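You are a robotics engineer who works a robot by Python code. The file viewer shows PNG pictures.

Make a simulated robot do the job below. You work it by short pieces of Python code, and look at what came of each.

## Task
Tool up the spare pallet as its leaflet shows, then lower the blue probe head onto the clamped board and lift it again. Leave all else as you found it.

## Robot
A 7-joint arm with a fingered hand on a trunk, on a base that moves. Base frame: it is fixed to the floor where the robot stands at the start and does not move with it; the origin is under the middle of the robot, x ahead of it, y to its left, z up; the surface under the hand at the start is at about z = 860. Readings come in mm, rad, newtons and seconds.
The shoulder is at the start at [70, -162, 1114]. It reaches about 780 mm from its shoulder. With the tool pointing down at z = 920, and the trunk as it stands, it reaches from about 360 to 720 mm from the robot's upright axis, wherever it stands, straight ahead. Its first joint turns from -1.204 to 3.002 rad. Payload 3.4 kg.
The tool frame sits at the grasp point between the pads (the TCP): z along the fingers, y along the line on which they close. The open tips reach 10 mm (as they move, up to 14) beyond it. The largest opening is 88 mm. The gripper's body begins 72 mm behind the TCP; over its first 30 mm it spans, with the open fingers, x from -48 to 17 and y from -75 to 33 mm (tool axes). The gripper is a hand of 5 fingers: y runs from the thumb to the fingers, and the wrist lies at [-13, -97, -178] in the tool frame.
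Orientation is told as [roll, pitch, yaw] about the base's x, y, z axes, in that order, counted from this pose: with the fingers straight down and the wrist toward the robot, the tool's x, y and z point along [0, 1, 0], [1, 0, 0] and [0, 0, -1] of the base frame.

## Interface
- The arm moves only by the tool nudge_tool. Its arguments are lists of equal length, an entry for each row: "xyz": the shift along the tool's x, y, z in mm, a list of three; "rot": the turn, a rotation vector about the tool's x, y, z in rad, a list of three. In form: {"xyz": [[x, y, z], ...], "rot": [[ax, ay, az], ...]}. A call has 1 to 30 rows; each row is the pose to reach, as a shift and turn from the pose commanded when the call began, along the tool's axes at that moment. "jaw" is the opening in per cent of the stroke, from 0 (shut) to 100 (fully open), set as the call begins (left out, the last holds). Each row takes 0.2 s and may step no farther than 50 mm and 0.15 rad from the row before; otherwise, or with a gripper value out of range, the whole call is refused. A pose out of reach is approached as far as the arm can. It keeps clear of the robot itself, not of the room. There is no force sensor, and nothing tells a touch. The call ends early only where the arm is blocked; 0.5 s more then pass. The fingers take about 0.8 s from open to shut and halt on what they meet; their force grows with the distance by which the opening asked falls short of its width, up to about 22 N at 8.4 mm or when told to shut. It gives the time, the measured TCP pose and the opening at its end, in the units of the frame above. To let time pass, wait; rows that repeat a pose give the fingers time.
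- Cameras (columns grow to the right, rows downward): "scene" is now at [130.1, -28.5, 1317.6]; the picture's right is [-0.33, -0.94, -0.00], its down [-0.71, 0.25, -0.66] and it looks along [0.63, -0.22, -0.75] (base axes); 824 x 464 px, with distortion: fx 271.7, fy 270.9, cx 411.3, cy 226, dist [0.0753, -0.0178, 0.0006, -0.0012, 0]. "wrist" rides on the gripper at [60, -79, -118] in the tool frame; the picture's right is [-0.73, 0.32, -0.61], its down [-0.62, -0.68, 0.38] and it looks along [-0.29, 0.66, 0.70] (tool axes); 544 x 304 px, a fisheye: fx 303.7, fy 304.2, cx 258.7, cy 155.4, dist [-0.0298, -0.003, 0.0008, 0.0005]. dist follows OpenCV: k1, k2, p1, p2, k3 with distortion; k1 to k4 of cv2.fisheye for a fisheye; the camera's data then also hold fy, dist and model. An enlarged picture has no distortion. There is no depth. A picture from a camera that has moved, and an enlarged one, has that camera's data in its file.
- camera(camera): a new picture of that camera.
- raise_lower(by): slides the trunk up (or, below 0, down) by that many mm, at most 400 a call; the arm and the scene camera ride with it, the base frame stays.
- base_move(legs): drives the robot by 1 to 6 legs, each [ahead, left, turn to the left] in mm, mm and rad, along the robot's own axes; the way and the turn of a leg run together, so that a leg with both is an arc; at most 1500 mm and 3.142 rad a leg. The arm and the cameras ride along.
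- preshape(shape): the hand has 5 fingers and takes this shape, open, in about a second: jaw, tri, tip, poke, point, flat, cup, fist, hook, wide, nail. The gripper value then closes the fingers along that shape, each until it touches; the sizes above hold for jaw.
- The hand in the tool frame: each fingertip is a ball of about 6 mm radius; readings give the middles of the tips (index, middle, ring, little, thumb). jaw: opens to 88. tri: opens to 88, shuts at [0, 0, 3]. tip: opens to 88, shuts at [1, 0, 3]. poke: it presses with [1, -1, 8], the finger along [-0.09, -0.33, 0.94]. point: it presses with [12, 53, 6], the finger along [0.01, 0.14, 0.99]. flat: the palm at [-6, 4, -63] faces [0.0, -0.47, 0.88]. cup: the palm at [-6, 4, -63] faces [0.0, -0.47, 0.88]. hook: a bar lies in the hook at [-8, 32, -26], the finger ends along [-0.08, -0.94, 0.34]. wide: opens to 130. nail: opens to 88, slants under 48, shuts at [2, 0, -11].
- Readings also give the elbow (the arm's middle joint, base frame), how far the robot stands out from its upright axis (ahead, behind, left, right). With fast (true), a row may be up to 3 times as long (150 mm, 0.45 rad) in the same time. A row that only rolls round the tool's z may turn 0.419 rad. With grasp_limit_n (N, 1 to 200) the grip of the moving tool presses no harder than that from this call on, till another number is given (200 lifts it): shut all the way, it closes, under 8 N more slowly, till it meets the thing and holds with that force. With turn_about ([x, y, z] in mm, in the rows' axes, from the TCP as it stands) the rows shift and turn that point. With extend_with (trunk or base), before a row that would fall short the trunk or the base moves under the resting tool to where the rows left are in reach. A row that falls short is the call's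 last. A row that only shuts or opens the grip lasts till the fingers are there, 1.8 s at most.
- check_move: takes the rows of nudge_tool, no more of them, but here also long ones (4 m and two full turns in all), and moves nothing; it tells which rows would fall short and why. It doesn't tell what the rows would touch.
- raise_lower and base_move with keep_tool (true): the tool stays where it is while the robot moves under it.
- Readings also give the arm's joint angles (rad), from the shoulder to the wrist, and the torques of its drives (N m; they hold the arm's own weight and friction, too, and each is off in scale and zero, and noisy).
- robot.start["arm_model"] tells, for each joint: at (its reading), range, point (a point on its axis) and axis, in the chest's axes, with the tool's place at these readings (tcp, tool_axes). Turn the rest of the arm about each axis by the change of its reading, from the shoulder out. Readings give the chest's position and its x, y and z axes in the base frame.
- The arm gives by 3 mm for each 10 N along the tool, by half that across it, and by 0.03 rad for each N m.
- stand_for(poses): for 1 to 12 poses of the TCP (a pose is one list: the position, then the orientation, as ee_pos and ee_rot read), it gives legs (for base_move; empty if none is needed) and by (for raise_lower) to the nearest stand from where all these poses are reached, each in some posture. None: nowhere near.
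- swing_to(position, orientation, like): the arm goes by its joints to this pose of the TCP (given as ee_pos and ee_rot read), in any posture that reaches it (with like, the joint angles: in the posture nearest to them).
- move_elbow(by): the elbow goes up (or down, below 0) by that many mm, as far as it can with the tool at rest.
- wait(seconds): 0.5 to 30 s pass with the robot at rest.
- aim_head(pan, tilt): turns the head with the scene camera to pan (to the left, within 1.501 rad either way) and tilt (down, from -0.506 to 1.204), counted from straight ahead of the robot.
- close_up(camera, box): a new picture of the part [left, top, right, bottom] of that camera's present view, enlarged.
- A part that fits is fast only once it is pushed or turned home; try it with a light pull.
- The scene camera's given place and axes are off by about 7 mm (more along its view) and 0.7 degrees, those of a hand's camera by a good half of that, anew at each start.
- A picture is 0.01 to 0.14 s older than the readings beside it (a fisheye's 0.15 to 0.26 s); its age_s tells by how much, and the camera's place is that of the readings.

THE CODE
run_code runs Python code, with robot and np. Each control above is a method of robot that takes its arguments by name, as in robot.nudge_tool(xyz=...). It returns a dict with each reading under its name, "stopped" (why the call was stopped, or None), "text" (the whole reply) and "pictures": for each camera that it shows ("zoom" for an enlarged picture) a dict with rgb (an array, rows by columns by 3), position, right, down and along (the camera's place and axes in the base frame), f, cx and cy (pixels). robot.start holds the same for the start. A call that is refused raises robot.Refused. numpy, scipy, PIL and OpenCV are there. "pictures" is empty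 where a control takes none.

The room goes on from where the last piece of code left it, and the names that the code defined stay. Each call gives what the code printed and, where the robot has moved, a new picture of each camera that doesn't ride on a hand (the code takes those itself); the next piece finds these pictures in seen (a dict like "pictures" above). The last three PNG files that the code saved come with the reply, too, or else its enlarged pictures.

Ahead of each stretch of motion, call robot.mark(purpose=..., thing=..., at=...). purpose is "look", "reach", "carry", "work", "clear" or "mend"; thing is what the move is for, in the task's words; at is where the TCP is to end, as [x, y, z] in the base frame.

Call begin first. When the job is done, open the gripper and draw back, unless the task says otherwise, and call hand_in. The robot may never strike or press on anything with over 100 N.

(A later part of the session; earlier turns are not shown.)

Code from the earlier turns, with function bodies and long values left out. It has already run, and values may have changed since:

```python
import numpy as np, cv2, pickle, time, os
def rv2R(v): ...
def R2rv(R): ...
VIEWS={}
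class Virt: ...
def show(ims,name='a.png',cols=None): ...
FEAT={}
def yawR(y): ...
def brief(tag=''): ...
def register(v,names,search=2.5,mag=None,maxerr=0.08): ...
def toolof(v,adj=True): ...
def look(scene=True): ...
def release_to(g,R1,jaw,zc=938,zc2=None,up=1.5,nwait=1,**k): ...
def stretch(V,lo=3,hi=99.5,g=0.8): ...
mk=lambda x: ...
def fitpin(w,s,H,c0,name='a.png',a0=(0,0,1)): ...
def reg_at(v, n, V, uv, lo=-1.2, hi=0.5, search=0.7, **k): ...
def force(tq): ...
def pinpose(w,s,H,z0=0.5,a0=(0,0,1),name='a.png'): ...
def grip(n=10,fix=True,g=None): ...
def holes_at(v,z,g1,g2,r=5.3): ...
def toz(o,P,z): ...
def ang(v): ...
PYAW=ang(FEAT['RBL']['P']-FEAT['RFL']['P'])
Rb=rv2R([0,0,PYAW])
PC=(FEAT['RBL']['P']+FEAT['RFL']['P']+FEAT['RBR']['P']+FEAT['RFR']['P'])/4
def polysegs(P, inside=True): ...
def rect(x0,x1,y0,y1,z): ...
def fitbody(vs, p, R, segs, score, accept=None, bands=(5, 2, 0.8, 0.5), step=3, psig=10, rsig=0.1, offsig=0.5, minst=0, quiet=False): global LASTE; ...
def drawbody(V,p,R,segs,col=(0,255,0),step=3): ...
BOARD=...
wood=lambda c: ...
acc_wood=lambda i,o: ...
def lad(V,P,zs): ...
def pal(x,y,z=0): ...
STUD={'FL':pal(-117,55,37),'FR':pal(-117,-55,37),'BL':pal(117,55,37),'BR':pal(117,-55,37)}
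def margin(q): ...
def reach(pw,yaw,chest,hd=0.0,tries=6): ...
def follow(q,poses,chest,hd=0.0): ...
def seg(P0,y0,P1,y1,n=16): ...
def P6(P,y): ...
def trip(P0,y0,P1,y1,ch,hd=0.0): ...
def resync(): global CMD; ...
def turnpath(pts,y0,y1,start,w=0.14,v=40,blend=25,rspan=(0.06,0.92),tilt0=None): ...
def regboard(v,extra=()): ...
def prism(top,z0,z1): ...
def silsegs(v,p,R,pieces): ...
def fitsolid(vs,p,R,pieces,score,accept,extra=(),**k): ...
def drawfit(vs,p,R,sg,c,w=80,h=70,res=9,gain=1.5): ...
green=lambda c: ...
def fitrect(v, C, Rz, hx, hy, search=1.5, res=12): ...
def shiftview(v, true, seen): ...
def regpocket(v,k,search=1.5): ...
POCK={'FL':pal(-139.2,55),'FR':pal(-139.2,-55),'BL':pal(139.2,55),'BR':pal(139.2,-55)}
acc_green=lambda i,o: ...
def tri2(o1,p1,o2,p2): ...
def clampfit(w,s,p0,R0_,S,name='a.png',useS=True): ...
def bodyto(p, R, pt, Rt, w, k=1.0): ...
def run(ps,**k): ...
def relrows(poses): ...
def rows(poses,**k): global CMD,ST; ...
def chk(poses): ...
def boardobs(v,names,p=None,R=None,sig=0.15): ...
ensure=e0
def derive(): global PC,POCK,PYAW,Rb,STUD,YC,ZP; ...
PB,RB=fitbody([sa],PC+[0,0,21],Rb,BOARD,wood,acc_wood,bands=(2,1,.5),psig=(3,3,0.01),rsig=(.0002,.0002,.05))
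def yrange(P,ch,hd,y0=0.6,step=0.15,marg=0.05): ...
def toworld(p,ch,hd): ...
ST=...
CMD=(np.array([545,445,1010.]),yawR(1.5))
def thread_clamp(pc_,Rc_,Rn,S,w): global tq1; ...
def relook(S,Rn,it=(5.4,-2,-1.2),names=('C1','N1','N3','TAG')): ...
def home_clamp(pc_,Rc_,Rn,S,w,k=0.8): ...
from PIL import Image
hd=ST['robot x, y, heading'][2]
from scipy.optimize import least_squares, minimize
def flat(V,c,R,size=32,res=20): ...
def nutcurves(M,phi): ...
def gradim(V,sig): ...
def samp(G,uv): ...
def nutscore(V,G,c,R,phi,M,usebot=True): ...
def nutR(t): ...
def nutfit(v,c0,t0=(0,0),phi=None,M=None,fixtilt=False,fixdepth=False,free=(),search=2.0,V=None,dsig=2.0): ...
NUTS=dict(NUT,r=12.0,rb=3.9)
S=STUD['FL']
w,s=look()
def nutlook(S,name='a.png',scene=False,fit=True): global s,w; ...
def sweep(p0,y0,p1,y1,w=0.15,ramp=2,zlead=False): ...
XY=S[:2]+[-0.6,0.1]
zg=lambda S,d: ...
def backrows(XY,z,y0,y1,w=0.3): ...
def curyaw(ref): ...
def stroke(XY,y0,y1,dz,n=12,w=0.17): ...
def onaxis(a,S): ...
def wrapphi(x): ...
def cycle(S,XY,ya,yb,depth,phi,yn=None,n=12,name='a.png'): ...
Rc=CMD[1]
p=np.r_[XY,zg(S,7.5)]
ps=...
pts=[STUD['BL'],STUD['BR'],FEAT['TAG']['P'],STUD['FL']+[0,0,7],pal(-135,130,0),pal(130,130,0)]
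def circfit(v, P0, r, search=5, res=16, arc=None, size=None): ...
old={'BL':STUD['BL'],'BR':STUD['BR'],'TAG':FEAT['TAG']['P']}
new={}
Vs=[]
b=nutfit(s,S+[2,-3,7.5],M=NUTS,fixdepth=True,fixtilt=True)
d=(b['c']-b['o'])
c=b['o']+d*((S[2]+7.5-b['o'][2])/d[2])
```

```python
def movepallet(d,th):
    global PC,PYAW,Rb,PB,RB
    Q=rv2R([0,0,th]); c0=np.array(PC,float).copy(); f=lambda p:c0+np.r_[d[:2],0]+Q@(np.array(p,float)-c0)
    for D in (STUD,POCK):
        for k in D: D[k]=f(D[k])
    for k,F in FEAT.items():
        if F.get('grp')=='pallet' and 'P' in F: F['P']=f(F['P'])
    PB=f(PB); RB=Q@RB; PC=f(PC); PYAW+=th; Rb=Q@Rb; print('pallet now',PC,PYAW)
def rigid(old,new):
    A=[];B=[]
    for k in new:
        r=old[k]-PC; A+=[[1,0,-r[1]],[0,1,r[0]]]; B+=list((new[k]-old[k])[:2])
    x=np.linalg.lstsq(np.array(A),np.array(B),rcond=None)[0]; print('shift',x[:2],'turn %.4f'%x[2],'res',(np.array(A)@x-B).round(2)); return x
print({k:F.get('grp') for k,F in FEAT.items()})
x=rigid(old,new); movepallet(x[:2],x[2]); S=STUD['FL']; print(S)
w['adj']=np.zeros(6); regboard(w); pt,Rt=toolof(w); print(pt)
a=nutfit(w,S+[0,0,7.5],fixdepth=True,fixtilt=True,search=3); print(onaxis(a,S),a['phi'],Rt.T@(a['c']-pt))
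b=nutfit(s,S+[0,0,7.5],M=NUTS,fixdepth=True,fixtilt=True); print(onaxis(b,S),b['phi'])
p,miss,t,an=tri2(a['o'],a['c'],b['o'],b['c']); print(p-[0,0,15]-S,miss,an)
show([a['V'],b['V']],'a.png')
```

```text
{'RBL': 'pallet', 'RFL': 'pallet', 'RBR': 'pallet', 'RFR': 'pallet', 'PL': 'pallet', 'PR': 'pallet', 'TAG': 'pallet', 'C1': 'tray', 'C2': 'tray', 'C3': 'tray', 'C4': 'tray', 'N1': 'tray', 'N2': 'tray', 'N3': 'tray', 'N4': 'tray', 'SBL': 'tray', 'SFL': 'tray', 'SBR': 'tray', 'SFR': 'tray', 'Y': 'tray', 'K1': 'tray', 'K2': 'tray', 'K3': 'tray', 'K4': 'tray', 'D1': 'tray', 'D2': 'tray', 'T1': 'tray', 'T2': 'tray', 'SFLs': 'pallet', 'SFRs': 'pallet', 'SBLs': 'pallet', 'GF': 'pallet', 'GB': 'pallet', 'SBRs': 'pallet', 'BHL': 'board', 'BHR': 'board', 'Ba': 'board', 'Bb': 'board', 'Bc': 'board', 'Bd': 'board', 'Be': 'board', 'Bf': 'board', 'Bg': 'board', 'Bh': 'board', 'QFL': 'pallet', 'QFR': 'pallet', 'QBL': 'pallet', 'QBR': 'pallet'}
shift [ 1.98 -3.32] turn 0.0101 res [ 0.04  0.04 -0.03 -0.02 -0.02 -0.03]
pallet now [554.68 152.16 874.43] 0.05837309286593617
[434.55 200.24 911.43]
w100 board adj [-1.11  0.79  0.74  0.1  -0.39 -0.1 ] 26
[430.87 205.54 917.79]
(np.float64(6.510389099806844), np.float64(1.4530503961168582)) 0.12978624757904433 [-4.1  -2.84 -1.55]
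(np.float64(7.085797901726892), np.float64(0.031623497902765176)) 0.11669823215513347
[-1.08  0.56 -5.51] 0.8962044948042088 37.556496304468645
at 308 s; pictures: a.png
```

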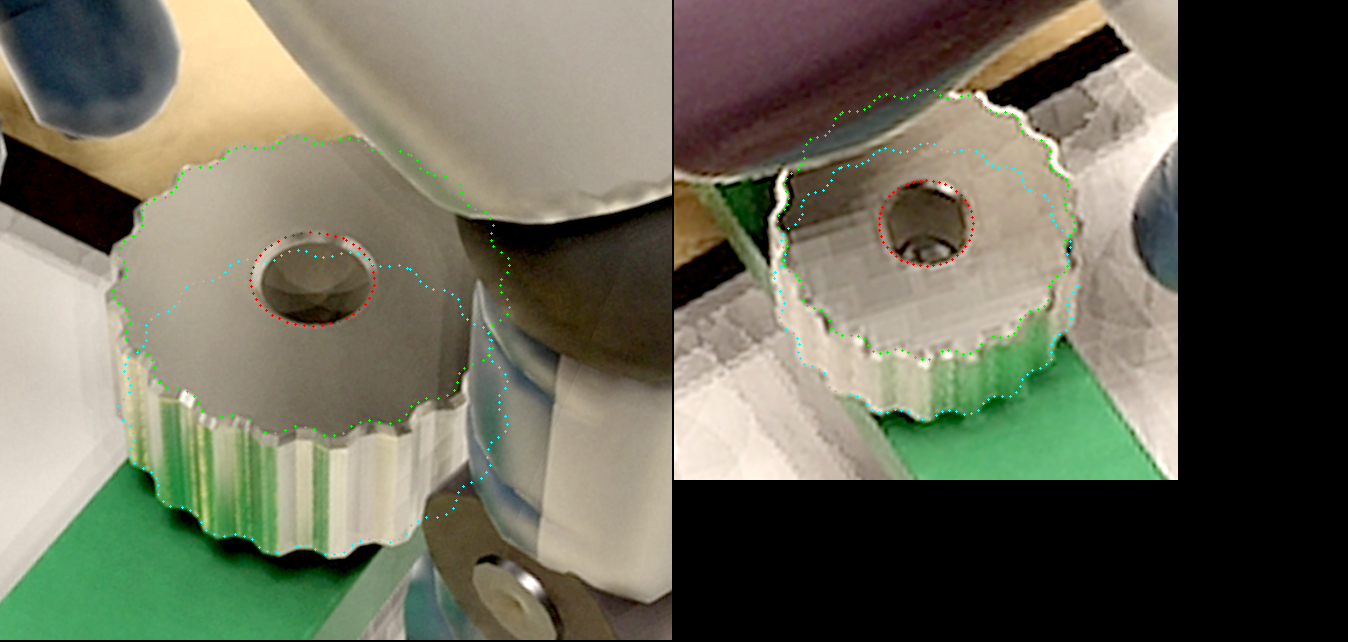

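```python
XY=S[:2]+[0.3,0.0]; p=np.r_[XY,zg(S,7.1)-0.5]
robot.mark(purpose='work',thing='thumb nut',at=list(map(float,p)))
rows([((CMD[0]+p)/2,yawR(1.35)),(p,yawR(1.4))])
rows([CMD],jaw=0,grasp_limit_n=15); brief('grip'); print(ST['fingertips'],ST['joint torques']); tq0=np.array(ST['joint torques'])
def spin(S,d=7.1,name='a.png',scene=True):
    global w,s
    if scene: w,s=look()
    else: w=look(False)
    pt,Rt=toolof(w)
    a=nutfit(w,pt+Rt@[0,0,-1.5],fixdepth=True,fixtilt=True,search=2.4); Vs=[a['V']]; t='wrist phi %.3f in tool %s sc %d'%(a['phi'],Rt.T@(a['c']-pt),a['sc'])
    if scene:
        b=nutfit(s,S+[0,0,15-d],M=NUTS,fixdepth=True,fixtilt=True); Vs.append(b['V']); t+=' | scene phi %.3f depth %.2f side %.2f sc %d'%(b['phi'],*onaxis(b,S),b['sc'])
    print(t); show(Vs,name); return a
a=spin(S)
rows([(p,yawR(1.4-x)) for x in (.07,.14,.2)]); brief('turn'); print(ST['fingertips'],ST['joint torques'],np.array(ST['joint torques'])-tq0)
a=spin(S,name='b.png')
```

```text
grip t 310.7 pos [433.7 198.2 917. ] rot [0.001, -0.004, 1.401] err [-1.15 -2.04 -0.63] rerr [4.11 0.31 1.  ] w 16.9 
[[8.0, 15.4, 3.8], [-8.4, 13.8, 2.8], [-21.3, -5.9, -51.3], [-30.0, -7.2, -55.4], [0.7, -17.1, 2.9]] [5.08, 1.15, 2.82, 2.25, 0.12, 0.05, -0.21]
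w101 tool [435.86 200.64 919.18] err [1.   0.4  1.55] rerr [ 4.48 -0.21 -0.14]
wrist phi 0.109 in tool [ 0.48  0.53 -1.64] sc 431 | scene phi 0.108 depth 7.69 side 0.27 sc 521
turn t 311.8 pos [434.3 200.1 917.5] rot [0.002, -0.002, 1.205] err [-0.55 -0.14 -0.13] rerr [2.59 1.15 5.  ] w 16.5 
[[8.0, 14.0, 3.9], [-7.5, 15.8, 2.6], [-21.8, -3.9, -55.2], [-30.9, -5.3, -58.5], [-2.6, -15.7, 1.9]] [5.0, 3.09, 3.12, 1.66, -0.12, 0.13, -0.22] [-0.08  1.94  0.3  -0.59 -0.24  0.08 -0.01]
w102 tool [435.22 200.35 917.39] err [ 0.36  0.1  -0.23] rerr [4.1  2.1  6.11]
wrist phi 0.102 in tool [-0.34  0.39 -1.93] sc 439 | scene phi 0.107 depth 7.70 side 0.21 sc 523
at 312 s; pictures: scene, a.png, b.png
```

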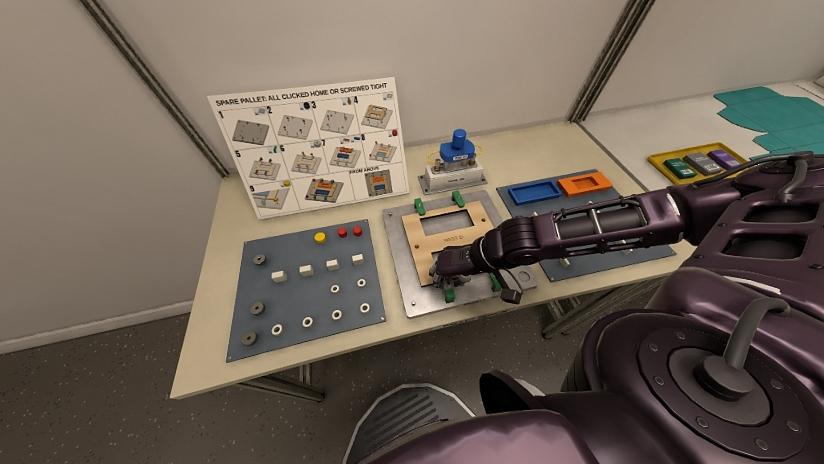

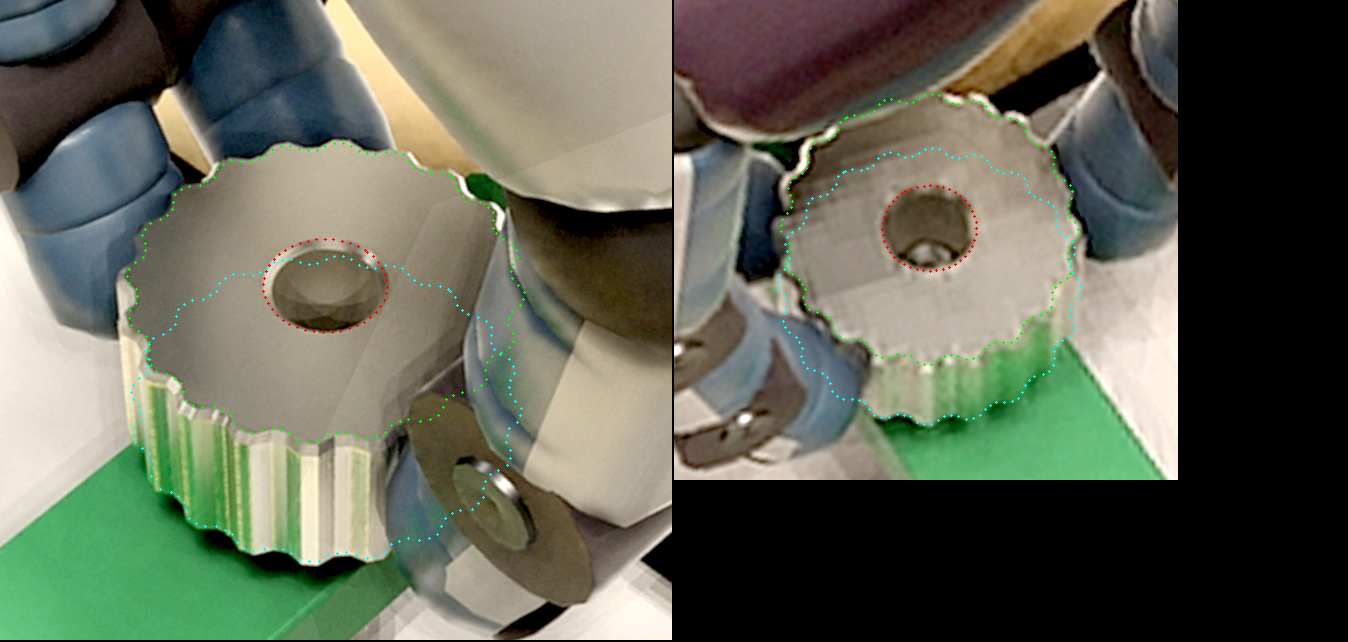

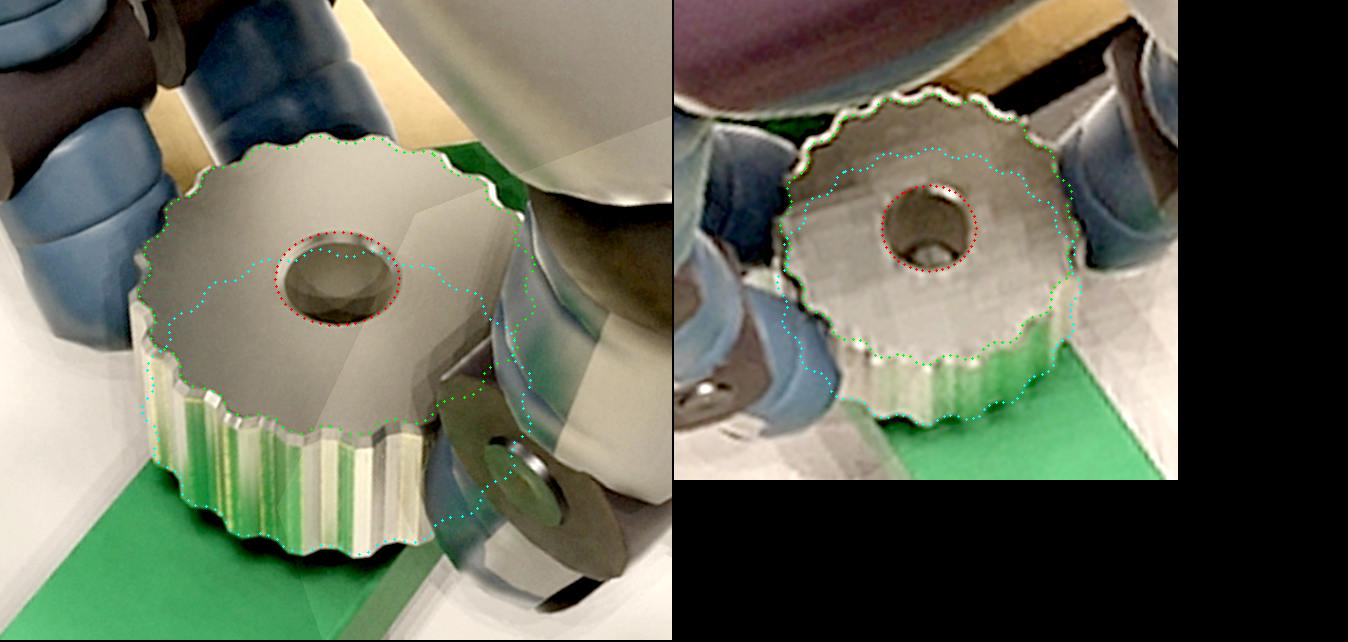

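```python
rows([(p,yawR(1.2-x)) for x in (0,.07,.14,.2)],jaw=0,grasp_limit_n=22); brief('turn'); print(ST['fingertips'],ST['joint torques'],np.array(ST['joint torques'])-tq0)
a=spin(S,name='b.png')
```

```text
turn t 313.6 pos [434.5 199.8 917.2] rot [0.006, -0.003, 1.009] err [-0.35 -0.44 -0.43] rerr [5.75 3.45 9.01] w 14.1 
[[9.4, 13.1, 2.9], [-8.3, 12.8, 2.3], [-21.8, -3.9, -55.2], [-30.9, -5.3, -58.5], [-2.6, -15.7, 1.9]] [3.55, 2.62, 2.07, 2.09, 0.1, 0.0, -0.11] [-1.53  1.47 -0.75 -0.16 -0.02 -0.05  0.1 ]
w103 tool [434.66 200.01 917.21] err [-0.19 -0.23 -0.42] rerr [4.87 2.3  9.93]
wrist phi 0.088 in tool [-0.07  0.55 -1.92] sc 451 | scene phi 0.097 depth 7.54 side 0.25 sc 484
at 314 s; pictures: scene, b.png
```

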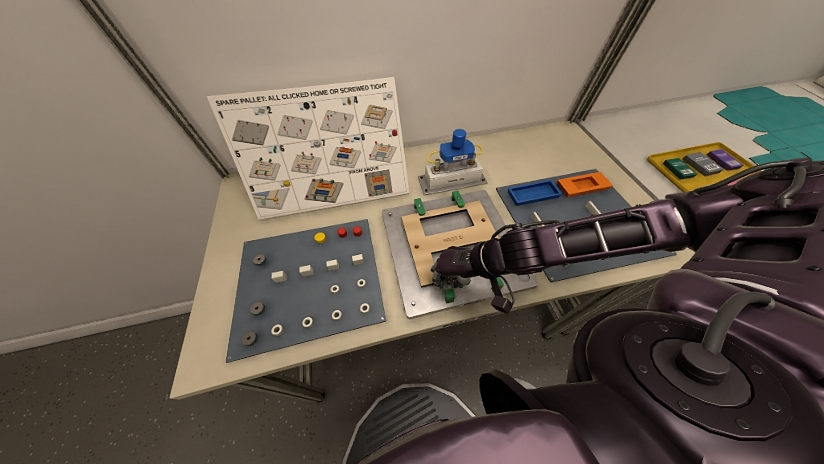

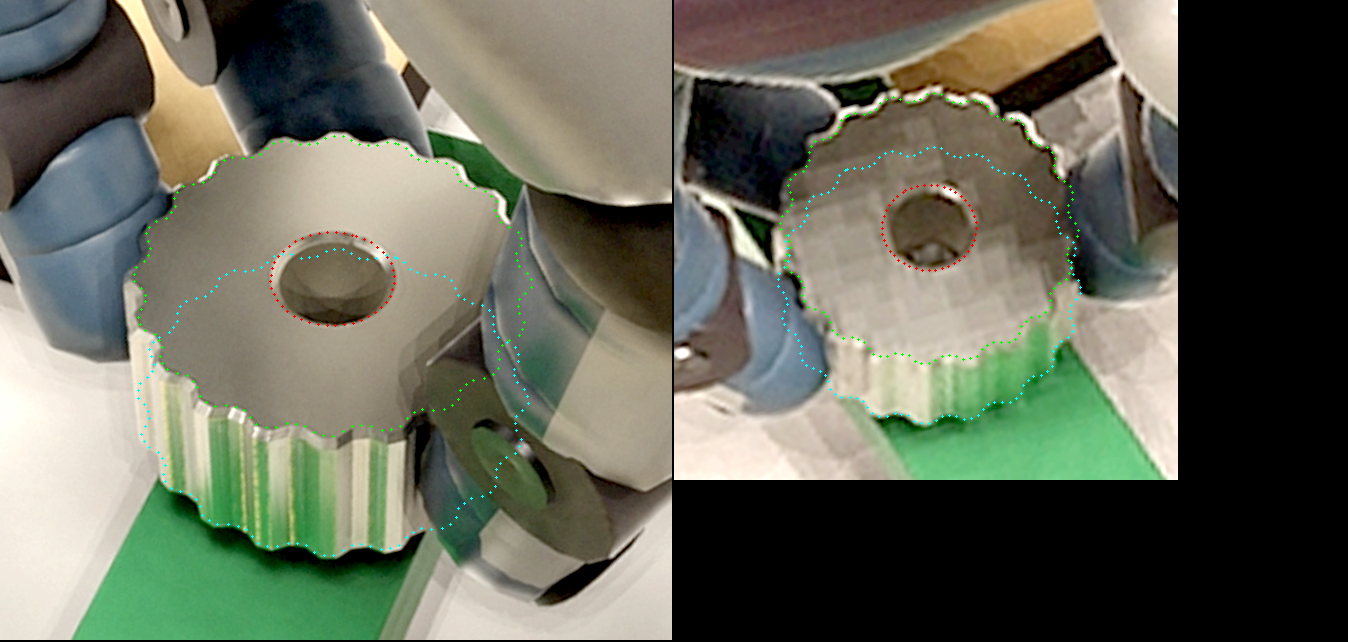

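```python
def realrange(Sx,ymid,via=()):
    out=[]
    for sg in (1,-1):
        P_=Sx+[0,0,10]; ps=[(CMD[0]+[0,0,30],CMD[1])]+list(via)+[(P_+[0,0,25],yawR(ymid)),(P_,yawR(ymid))]; n0=len(ps)
        ys=[ymid+sg*.2*i for i in range(1,31-n0)]; t=chk(ps+[(P_,yawR(y)) for y in ys]); out.append((t[:160].replace('\n',' '),n0))
    return out
for n,ym in [('FR',2.0),('BL',1.0),('BR',1.0)]:
    print(n,ym); 
    for o in realrange(STUD[n],ym): print('  ',o)
```

```text
FR 2.0
   ('would fall short: row 15, 16, 17, 18, 19, 20, 21, 22, 23, 24, 25, 26, 27, 28, 29, 30 (row 15: joint 3, 6 at its end (1 is at the shoulder); short by 1.0 mm and ', 3)
   ('would fall short: row 16, 17, 18, 19, 20, 21, 22, 23, 24, 25, 26, 27, 28, 29, 30 (row 16: joint 3, 4, 6 at its end (1 is at the shoulder); short by 2.0 mm and 0', 3)
BL 1.0
   ('would fall short: row 10, 11, 12, 13, 14, 15, 16, 17, 18, 19, 20, 21, 22, 23, 24, 25, 26, 27, 28 (row 10: joint 5, 6 at its end (1 is at the shoulder); short by', 3)
   ('would fall short: row 18, 19, 20, 21, 22, 23, 24, 25, 26, 27, 28, 29, 30 (row 18: joint 3, 6 at its end (1 is at the shoulder); short by 2.0 mm and 0.105 rad; a', 3)
BR 1.0
   ('would fall short: row 8, 9, 10, 11, 12, 13, 14, 15, 16, 17, 18, 19, 20, 21, 22, 23, 24, 25, 26 (row 8: joint 5, 6 at its end (1 is at the shoulder); short by 1.', 3)
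   ('would fall short: row 19, 20, 21, 22, 23, 24, 25, 26, 27, 28, 29, 30 (row 19: joint 3, 6 at its end (1 is at the shoulder); short by 3.0 mm and 0.105 rad; no cl', 3)
at 314 s; pictures: scene
```

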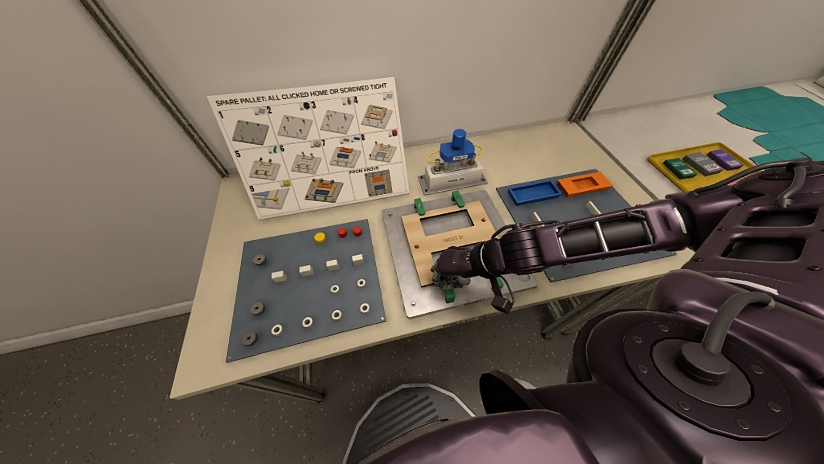

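```python
g=FEAT['N2']['P']+[0,0,-1.2]
robot.mark(purpose='reach',thing='thumb nut',at=list(map(float,g)))
release_to(g,yawR(2.0),47,zc=950,zc2=935,up=0.5)
print(ST['joint angles'])
def picklook(n):
    global w,s
    w,s=look(); P=FEAT[n]['P']; pt,Rt=toolof(w)
    a=nutfit(w,P,fixdepth=True,fixtilt=True,search=2.8); print('nut in tool',Rt.T@(a['c']-pt),'phi',a['phi']); show([a['V']],'a.png'); return a,Rt.T@(a['c']-pt)
a,it=picklook('N2')
ensure(w,[STUD['FL']],20,6)
```

```text
at grasp t 318.6 pos [416.  613.6 877.3] rot [0.002, -0.002, 2.002] err [ 0.61 -0.28 -0.9 ] rerr [0.98 2.65 2.  ] w 42.0 
[1.229, -0.026, -1.883, 1.278, 1.674, -0.607, -0.579]
w104 tool [417.36 612.83 877.7 ] err [ 1.97 -1.04 -0.5 ] rerr [2.73 0.88 3.59]
nut in tool [-0.12  1.57 -2.22] phi 0.18452892857150474
at 319 s; pictures: scene, a.png
```

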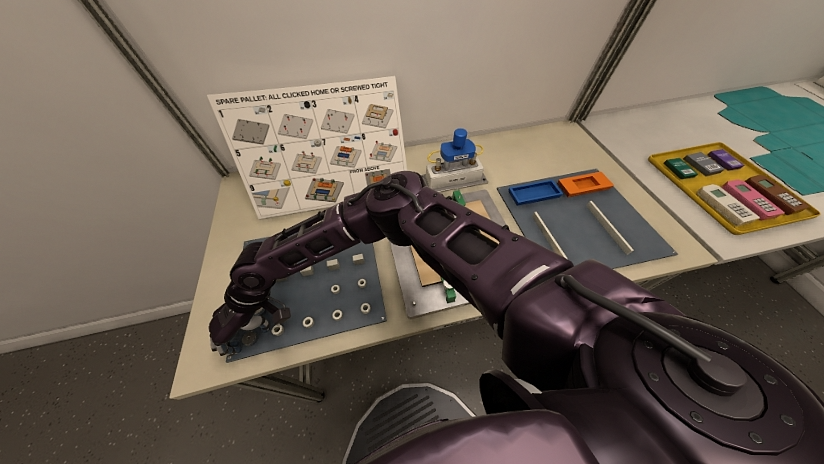

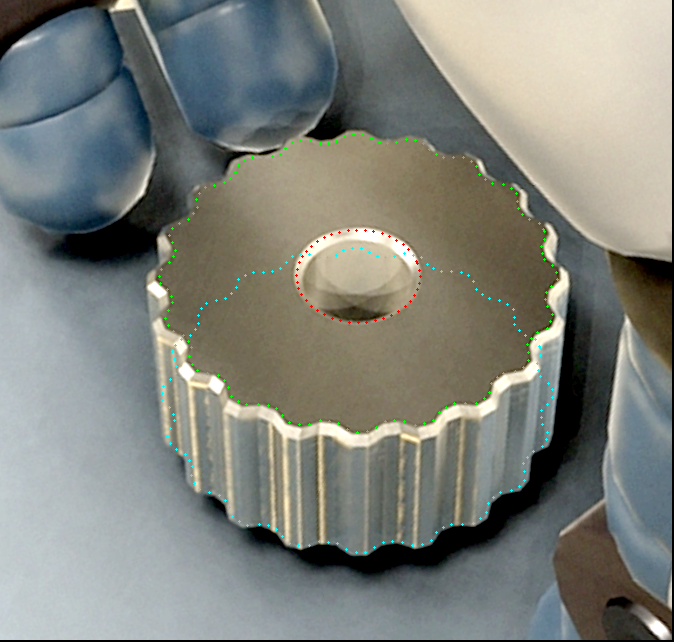

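```python
grip(12,fix=False)
w=look(False); pt,Rt=toolof(w); a1=nutfit(w,pt+Rt@it,fixdepth=True); INT=Rt.T@(a1['c']-pt); print('in tool',INT,a1['t'])
S=STUD['FR']; Y1=4.1
tgt=S+[0,0,15+4.0]-yawR(Y1)@INT+[-0.4,0.3,0]
c=CMD[0]; ps=[(c+[0,0,z],CMD[1]) for z in (5,13)]
ps+=turnpath([[c[0],c[1],950],[tgt[0],tgt[1],953],tgt],2.0,Y1,ps[-1])
robot.mark(purpose='carry',thing='thumb nut',at=list(map(float,tgt)))
run(ps); brief('hover'); print(ST['joint angles'],ST["joints allow a turn about the tool's z of"],ST['joint torques'])
a=nutlook(S)
Image.fromarray(w['pic']['rgb']).resize((1088,608)).save('w.png')
```

```text
grip t 320.3 pos [415.9 613.9 877.2] rot [0.002, -0.002, 2.002] err [ 0.51  0.02 -1.  ] rerr [0.98 2.65 2.  ] w 17.3 
[[8.2, 13.8, 3.3], [-7.6, 14.8, 4.2], [-20.1, -5.8, -51.1], [-29.8, -6.1, -55.2], [0.1, -18.6, 3.7]]
w105 tool [417.23 613.12 877.6 ] err [ 1.83 -0.76 -0.6 ] rerr [2.7  0.79 2.99]
in tool [-0.18  0.83 -1.72] [ 0.03 -0.03]
would fall short: row 21, 22 (row 21: joint 3, 6 at its end (1 is at the shoulder); short by 20.0 mm and 0.0 rad; another posture of the arm reaches the last pose; with extend_with the robot looks for a place from which the rows are in reach)
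fingertips at the last pose, as now bent (base frame): [[440.0, 75.0, 926.0], [427.0, 84.0, 925.0], [428.0, 108.0, 980.0], [420.0, 113.0, 985.0], [452.0, 106.0, 926.0]]
Traceback (most recent call last):
  File "code156", line 8, in <module>
    run(ps); brief('hover'); print(ST['joint angles'],ST["joints allow a turn about the tool's z of"],ST['joint torques'])
    ~~~^^^^
  File "code101", line 9, in run
    if not t.startswith('every row'): print(t); raise RuntimeError('reach')
                                                ^^^^^^^^^^^^^^^^^^^^^^^^^^^
RuntimeError: reach
at 320 s; pictures: scene, 1266_zoom.png, 1267_zoom.png
```

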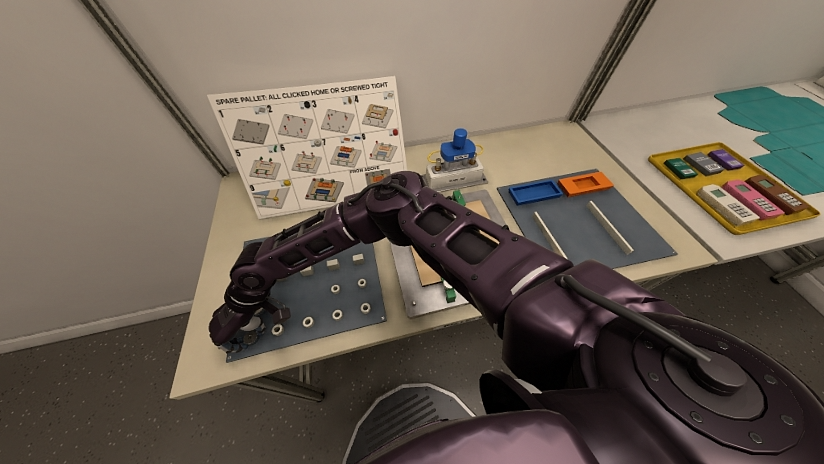

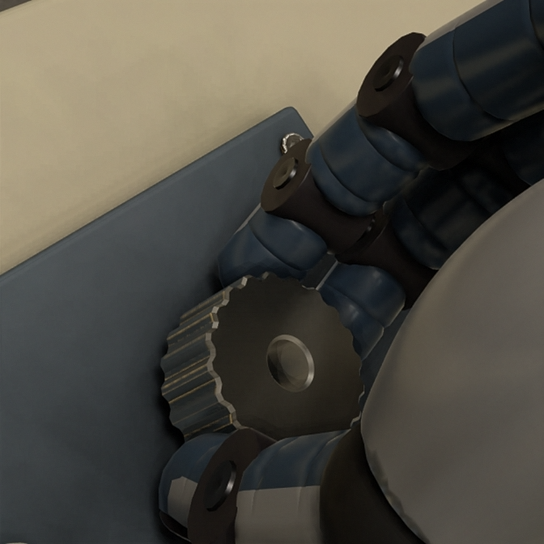

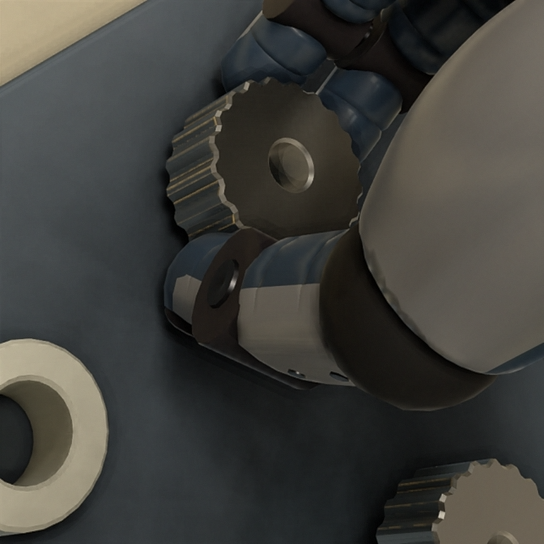

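```python
for Y1 in (3.95,3.85,3.75,3.6):
    tgt=S+[0,0,15+4.0]-yawR(Y1)@INT+[-0.4,0.3,0]
    c=CMD[0]; ps=[(c+[0,0,z],CMD[1]) for z in (5,13)]
    ps+=turnpath([[c[0],c[1],950],[tgt[0],tgt[1],948],tgt],2.0,Y1,ps[-1],rspan=(0.06,0.97))
    if chk(ps).startswith('every'): break
print(Y1,len(ps))
robot.mark(purpose='carry',thing='thumb nut',at=list(map(float,tgt)))
run(ps); brief('hover'); print(ST['joint angles'],ST["joints allow a turn about the tool's z of"],ST['joint torques'])
a=nutlook(S)
Image.fromarray(w['pic']['rgb']).resize((1088,608)).save('w.png')
```

```text
3.95 21
hover t 325.0 pos [442.2  90.3 927.3] rot [-0.002, 0.004, -2.333] err [ 0.92 -0.89 -1.41] rerr [ 4.27 -1.32  0.19] w 17.7 
[1.799, 0.958, -2.548, 2.046, 1.625, -1.388, -2.724] [2.967, -0.175] [8.14, -2.5, 2.49, 0.82, 0.07, -0.59, -0.15]
w106 tool [441.87  92.27 927.83] err [ 0.6   1.08 -0.88] rerr [ 3.82 -0.72  1.45]
w106 board adj [ 1.44 -1.94  0.57  0.27  1.45  0.63] 56
tool [443.15  90.3  928.53] in tool [-0.1   0.52 -1.46] tilt [-3. 18.] phi 0.244 bottom - stud top [ 1.49 -0.47  3.56] | on axis: depth on stud -1.70 side 0.80
at 325 s; pictures: scene, a.png, w.png
```

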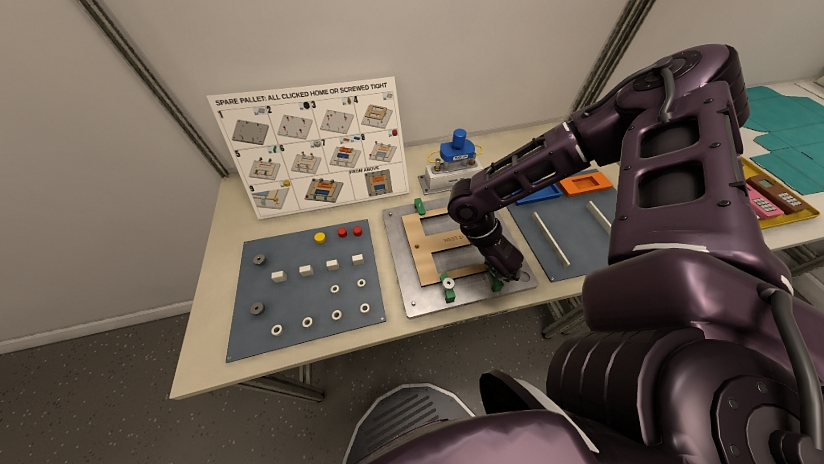

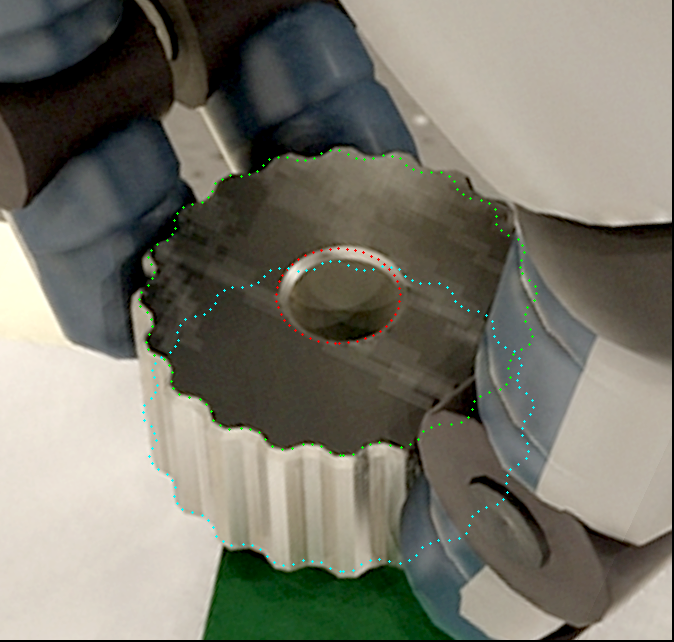

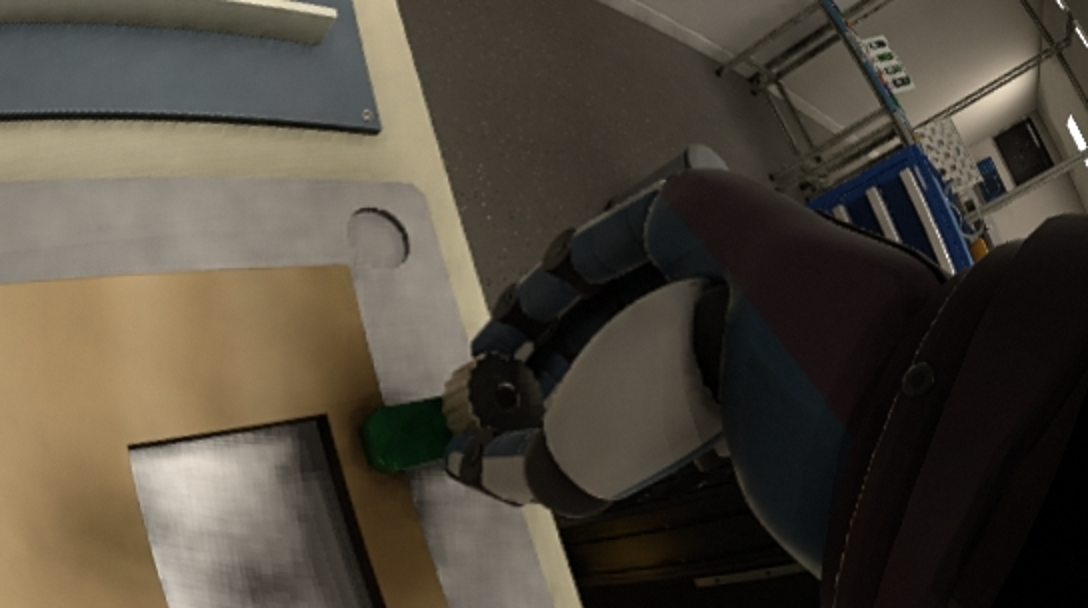

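```python
tq0=np.array(ST['joint torques'])
base=CMD[0]+[-1.25,0.45,0]; Rn=CMD[1]
robot.mark(purpose='carry',thing='thumb nut',at=list(map(float,base-[0,0,8])))
rows([(base-[0,0,z],Rn) for z in (1.5,4,6,8)]); brief('down'); print(force(tq0),ST['fingertips'])
a=nutlook(S)
for ye in (0.6,0.2,-0.2):
    print(ye,chk(sweep(CMD[0],3.95,CMD[0]-[0,0,1.5],ye,w=.17))[:200])
q=np.array(ST['joint angles']); ch=np.array(ST['chest position'])
for y in np.arange(3.85,-.4,-.1):
    m,q2=follow(q,[(CMD[0],yawR(y))],ch,hd)
    if q2 is None: print('stop',y); break
    q=q2
    if y<1.8: print(round(y,2),q.round(2))
```

```text
down t 326.1 pos [439.5  90.3 921. ] rot [-0.002, 0.001, -2.336] err [-0.53 -1.34  0.29] rerr [ 2.11  0.75 -2.81] w 17.0 
[ 2.12  1.42 -1.37] [[7.0, 14.3, 3.5], [-7.0, 13.6, 3.9], [-21.5, -3.6, -55.1], [-30.9, -4.7, -58.5], [0.0, -16.8, 1.6]]
w107 tool [438.98  91.71 920.4 ] err [-1.04  0.07 -0.31] rerr [-0.16  1.45 -0.77]
w107 board adj [ 2.01 -0.21  2.38 -0.04  1.55  0.9 ] 55
tool [440.82  91.4  922.94] in tool [-0.24  1.04 -1.89] tilt [-42.   0.] phi 0.203 bottom - stud top [-1.04 -0.22 -1.58] | on axis: depth on stud 0.54 side 0.62
0.6 every row is in reach
fingertips at the last pose, as now bent (base frame): [[448.0, 105.0, 915.0], [456.0, 94.0, 915.0], [449.0, 73.0, 974.0], [453.0, 63.0, 978.0], [426.0, 82.0, 917.0]]
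0.2 every row is in reach
fingertips at the last pose, as now bent (base frame): [[452.0, 101.0, 915.0], [455.0, 88.0, 915.0], [441.0, 70.0, 974.0], [441.0, 60.0, 978.0], [423.0, 88.0, 917.0]]
-0.2 every row is in reach
fingertips at the last pose, as now bent (base frame): [[455.0, 96.0, 915.0], [452.0, 82.0, 915.0], [433.0, 72.0, 974.0], [429.0, 62.0, 978.0], [423.0, 95.0, 917.0]]
1.75 [ 0.6   1.57 -1.26  1.92  2.13 -0.8  -1.61]
1.65 [ 0.56  1.6  -1.25  1.95  2.15 -0.71 -1.55]
1.55 [ 0.54  1.62 -1.25  1.98  2.15 -0.62 -1.49]
1.45 [ 0.52  1.64 -1.27  2.01  2.15 -0.53 -1.41]
1.35 [ 0.52  1.66 -1.29  2.04  2.12 -0.45 -1.32]
1.25 [ 0.52  1.68 -1.32  2.07  2.07 -0.36 -1.19]
1.15 [ 0.49  1.7  -1.32  2.11  1.96 -0.27 -1.01]
1.05 [ 0.41  1.71 -1.27  2.14  1.73 -0.18 -0.71]
0.95 [ 0.36  1.72 -1.25  2.17  1.18 -0.13 -0.09]
0.85 [ 0.59  1.72 -1.47  2.21  0.71 -0.18  0.43]
0.75 [ 0.72  1.72 -1.6   2.24  0.41 -0.25  0.79]
0.65 [ 0.73  1.72 -1.64  2.27  0.2  -0.32  1.06]
0.55 [ 0.69  1.72 -1.62  2.31  0.06 -0.41  1.27]
0.45 [ 0.63  1.71 -1.57  2.34 -0.01 -0.51  1.42]
0.35 [ 0.56  1.69 -1.52  2.37 -0.05 -0.61  1.54]
0.25 [ 0.5   1.67 -1.47  2.39 -0.06 -0.72  1.63]
0.15 [ 0.45  1.65 -1.42  2.42 -0.06 -0.83  1.7 ]
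0.05 [ 0.41  1.63 -1.38  2.44 -0.04 -0.93  1.77]
-0.05 [ 0.37  1.6  -1.33  2.46 -0.01 -1.04  1.83]
-0.15 [ 0.34  1.57 -1.29  2.47  0.02 -1.14  1.88]
-0.25 [ 0.31  1.53 -1.24  2.48  0.05 -1.24  1.94]
-0.35 [ 0.29  1.49 -1.2   2.49  0.09 -1.34  1.99]
at 326 s; pictures: scene, a.png
```

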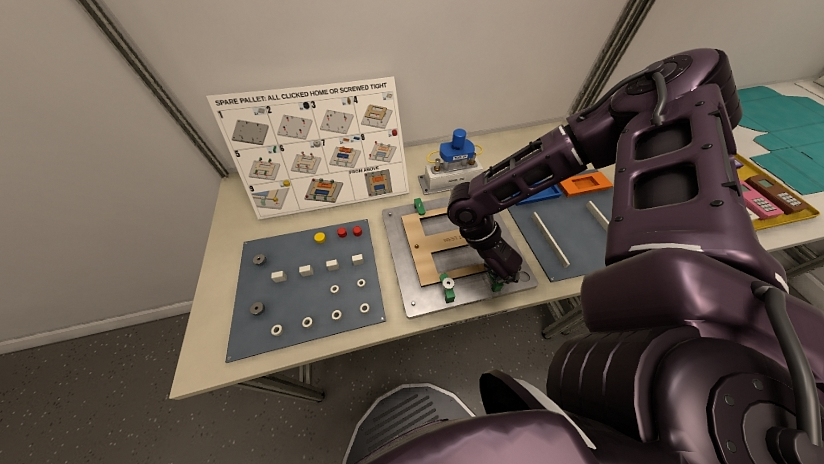

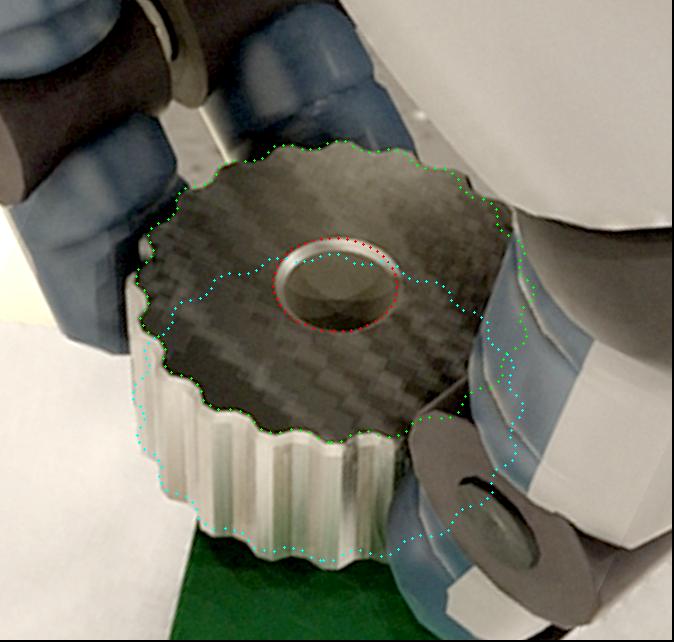

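```python
print(type(BOARD),len(BOARD),BOARD[0])
Vs=[]
for P_ in [FEAT['TAG']['P'],PB+RB@[-100,-110,0],PB+RB@[-81,-65.5,0],PB+RB@[-24,-65.5,0]]:
    ensure(w,[P_],16,4); V=stretch(Virt(w,P_,36,30,14)); drawbody(V,PB,RB,BOARD,step=1); V.circ(FEAT['TAG']['P'],13.25,(255,0,0),N=36); Vs.append(V)
show(Vs,'a.png',2)
```

```text
<class 'list'> 12 (array([-100., -110.,    0.]), array([ 100., -110.,    0.]), array([ 0., -1.,  0.]))
at 326 s; pictures: a.png
```

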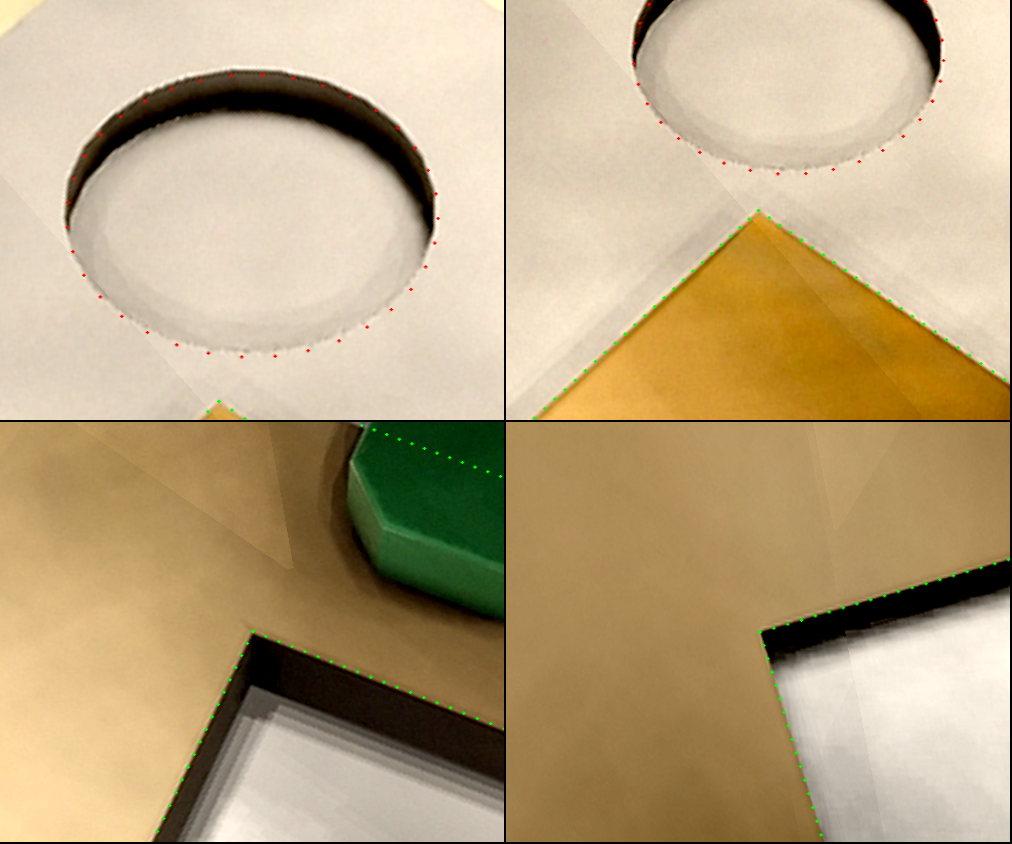

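```python
print(S)
base=CMD[0]+[0.9,-0.3,0]
rows([(base-[0,0,z],Rn) for z in (0.5,1.8)]); brief('down'); print(force(tq0),ST['fingertips'])
a=nutlook(S)
```

```text
[440.97  90.42 911.43]
down t 326.7 pos [439.6  90.1 920.7] rot [-0.002, -0.001, -2.336] err [-1.33 -1.24  1.79] rerr [ 0.66  2.14 -2.82] w 16.9 
[ 2.03 -0.28 -5.26] [[7.0, 14.3, 3.5], [-7.0, 13.6, 3.9], [-21.5, -3.6, -55.1], [-30.9, -4.7, -58.5], [0.0, -16.8, 1.6]]
w108 tool [439.09  91.57 920.1 ] err [-1.84  0.23  1.19] rerr [-0.9   1.31 -1.25]
w108 board adj [ 1.79 -0.75  0.6   0.24  1.42  0.36] 55
tool [440.72  90.82 920.83] in tool [-0.03  1.09 -1.82] tilt [-8. 37.] phi 0.208 bottom - stud top [-1.57 -0.48 -3.76] | on axis: depth on stud 2.55 side 0.13
at 327 s; pictures: scene, a.png
```

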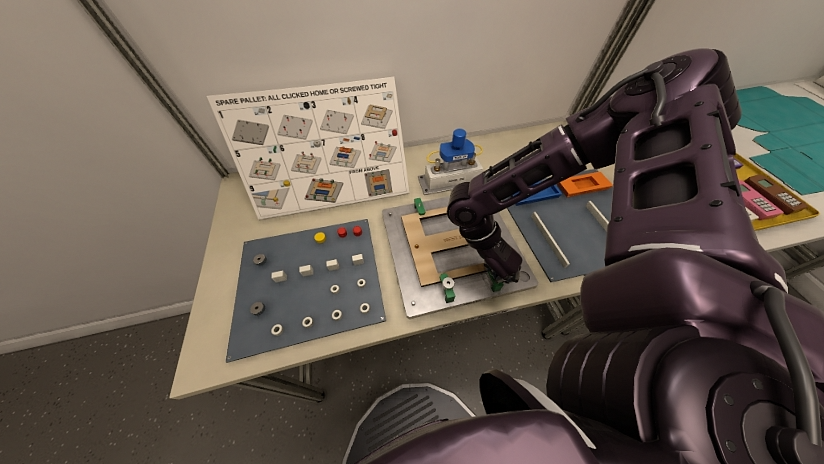

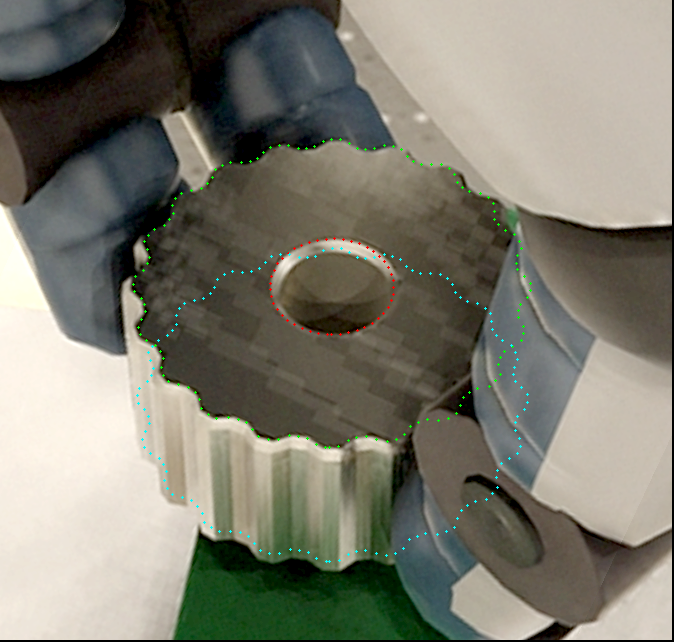

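```python
SLOW=[(0.55,1.25)]
def sweep2(XY,z0,z1,y0,y1,w=0.18,it=(0,0,0),p0=None,slow=0.55,ramp=True):
    ys=np.linspace(y0,y1,400); sp=np.full(400,w)
    for a_,b_ in SLOW: sp=sp*(1-(1-slow)*np.clip(np.minimum(ys-a_+.1,b_+.1-ys)/.2,0,1))
    if ramp:
        d=np.minimum(np.abs(ys-y0),np.abs(ys-y1)); sp=np.minimum(sp,w*.45+d*.7)
    T=np.r_[0,np.cumsum(np.abs(np.diff(ys))/sp[1:])]; n=int(np.ceil(T[-1])); out=[]
    for t in np.linspace(0,T[-1],n+1)[1:]:
        y=np.interp(t,T,ys); u=(y-y0)/(y1-y0); R=yawR(y); p=np.r_[XY,z0+(z1-z0)*u]-R@np.r_[it[:2],0]
        if p0 is not None: p=p+(p0-(np.r_[XY,z0]-yawR(y0)@np.r_[it[:2],0]))*max(0,1-u*3)
        out.append((p,R))
    return out
XY=S[:2]+[-0.2,0.2]; z=CMD[0][2]
ps=sweep2(XY,z,z-0.8,3.95,-0.2,w=.19,it=(0,.6),p0=CMD[0]); print(len(ps))
robot.mark(purpose='work',thing='thumb nut',at=list(map(float,ps[-1][0])))
t0=ST['t']; run(ps); brief('stroke'); print(ST['t']-t0,ST['joint angles'],ST['fingertips'])
phi0=a['phi']; TOT=4.15
a=nutlook(S,scene=True); print('lag',wrapphi(a['phi']-(phi0-4.15)))
```

```text
26
stroke t 332.2 pos [441.2  89.5 919. ] rot [0.001, -0.005, -0.197] err [ 1.02 -1.24  0.89] rerr [-0.01 -5.1   3.  ] w 17.8 
5.5 [1.564, 1.55, -2.519, 2.477, 0.021, -1.185, 1.941] [[7.1, 13.1, 2.6], [-7.6, 13.7, 4.3], [-21.5, -3.6, -55.1], [-30.9, -4.7, -58.5], [0.0, -16.8, 1.6]]
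w109 tool [441.16  89.81 918.05] err [ 0.98 -0.92 -0.07] rerr [-1.21 -3.03  1.8 ]
w109 board adj [-2.2   3.67 -0.13 -1.36 -1.72  0.8 ] 48
tool [439.23  93.38 918.13] in tool [-0.4   1.25 -2.12] tilt [-36. -30.] phi 0.183 bottom - stud top [-0.15  1.78 -6.16] | on axis: depth on stud 8.50 side 1.22
stereo: bottom - stud top [  6.24  -5.37 -17.7 ] miss 1.28 angle 11 phi 0.211 [ 18. -17.]
lag 0.04042124855001461
at 332 s; pictures: scene, a.png
```

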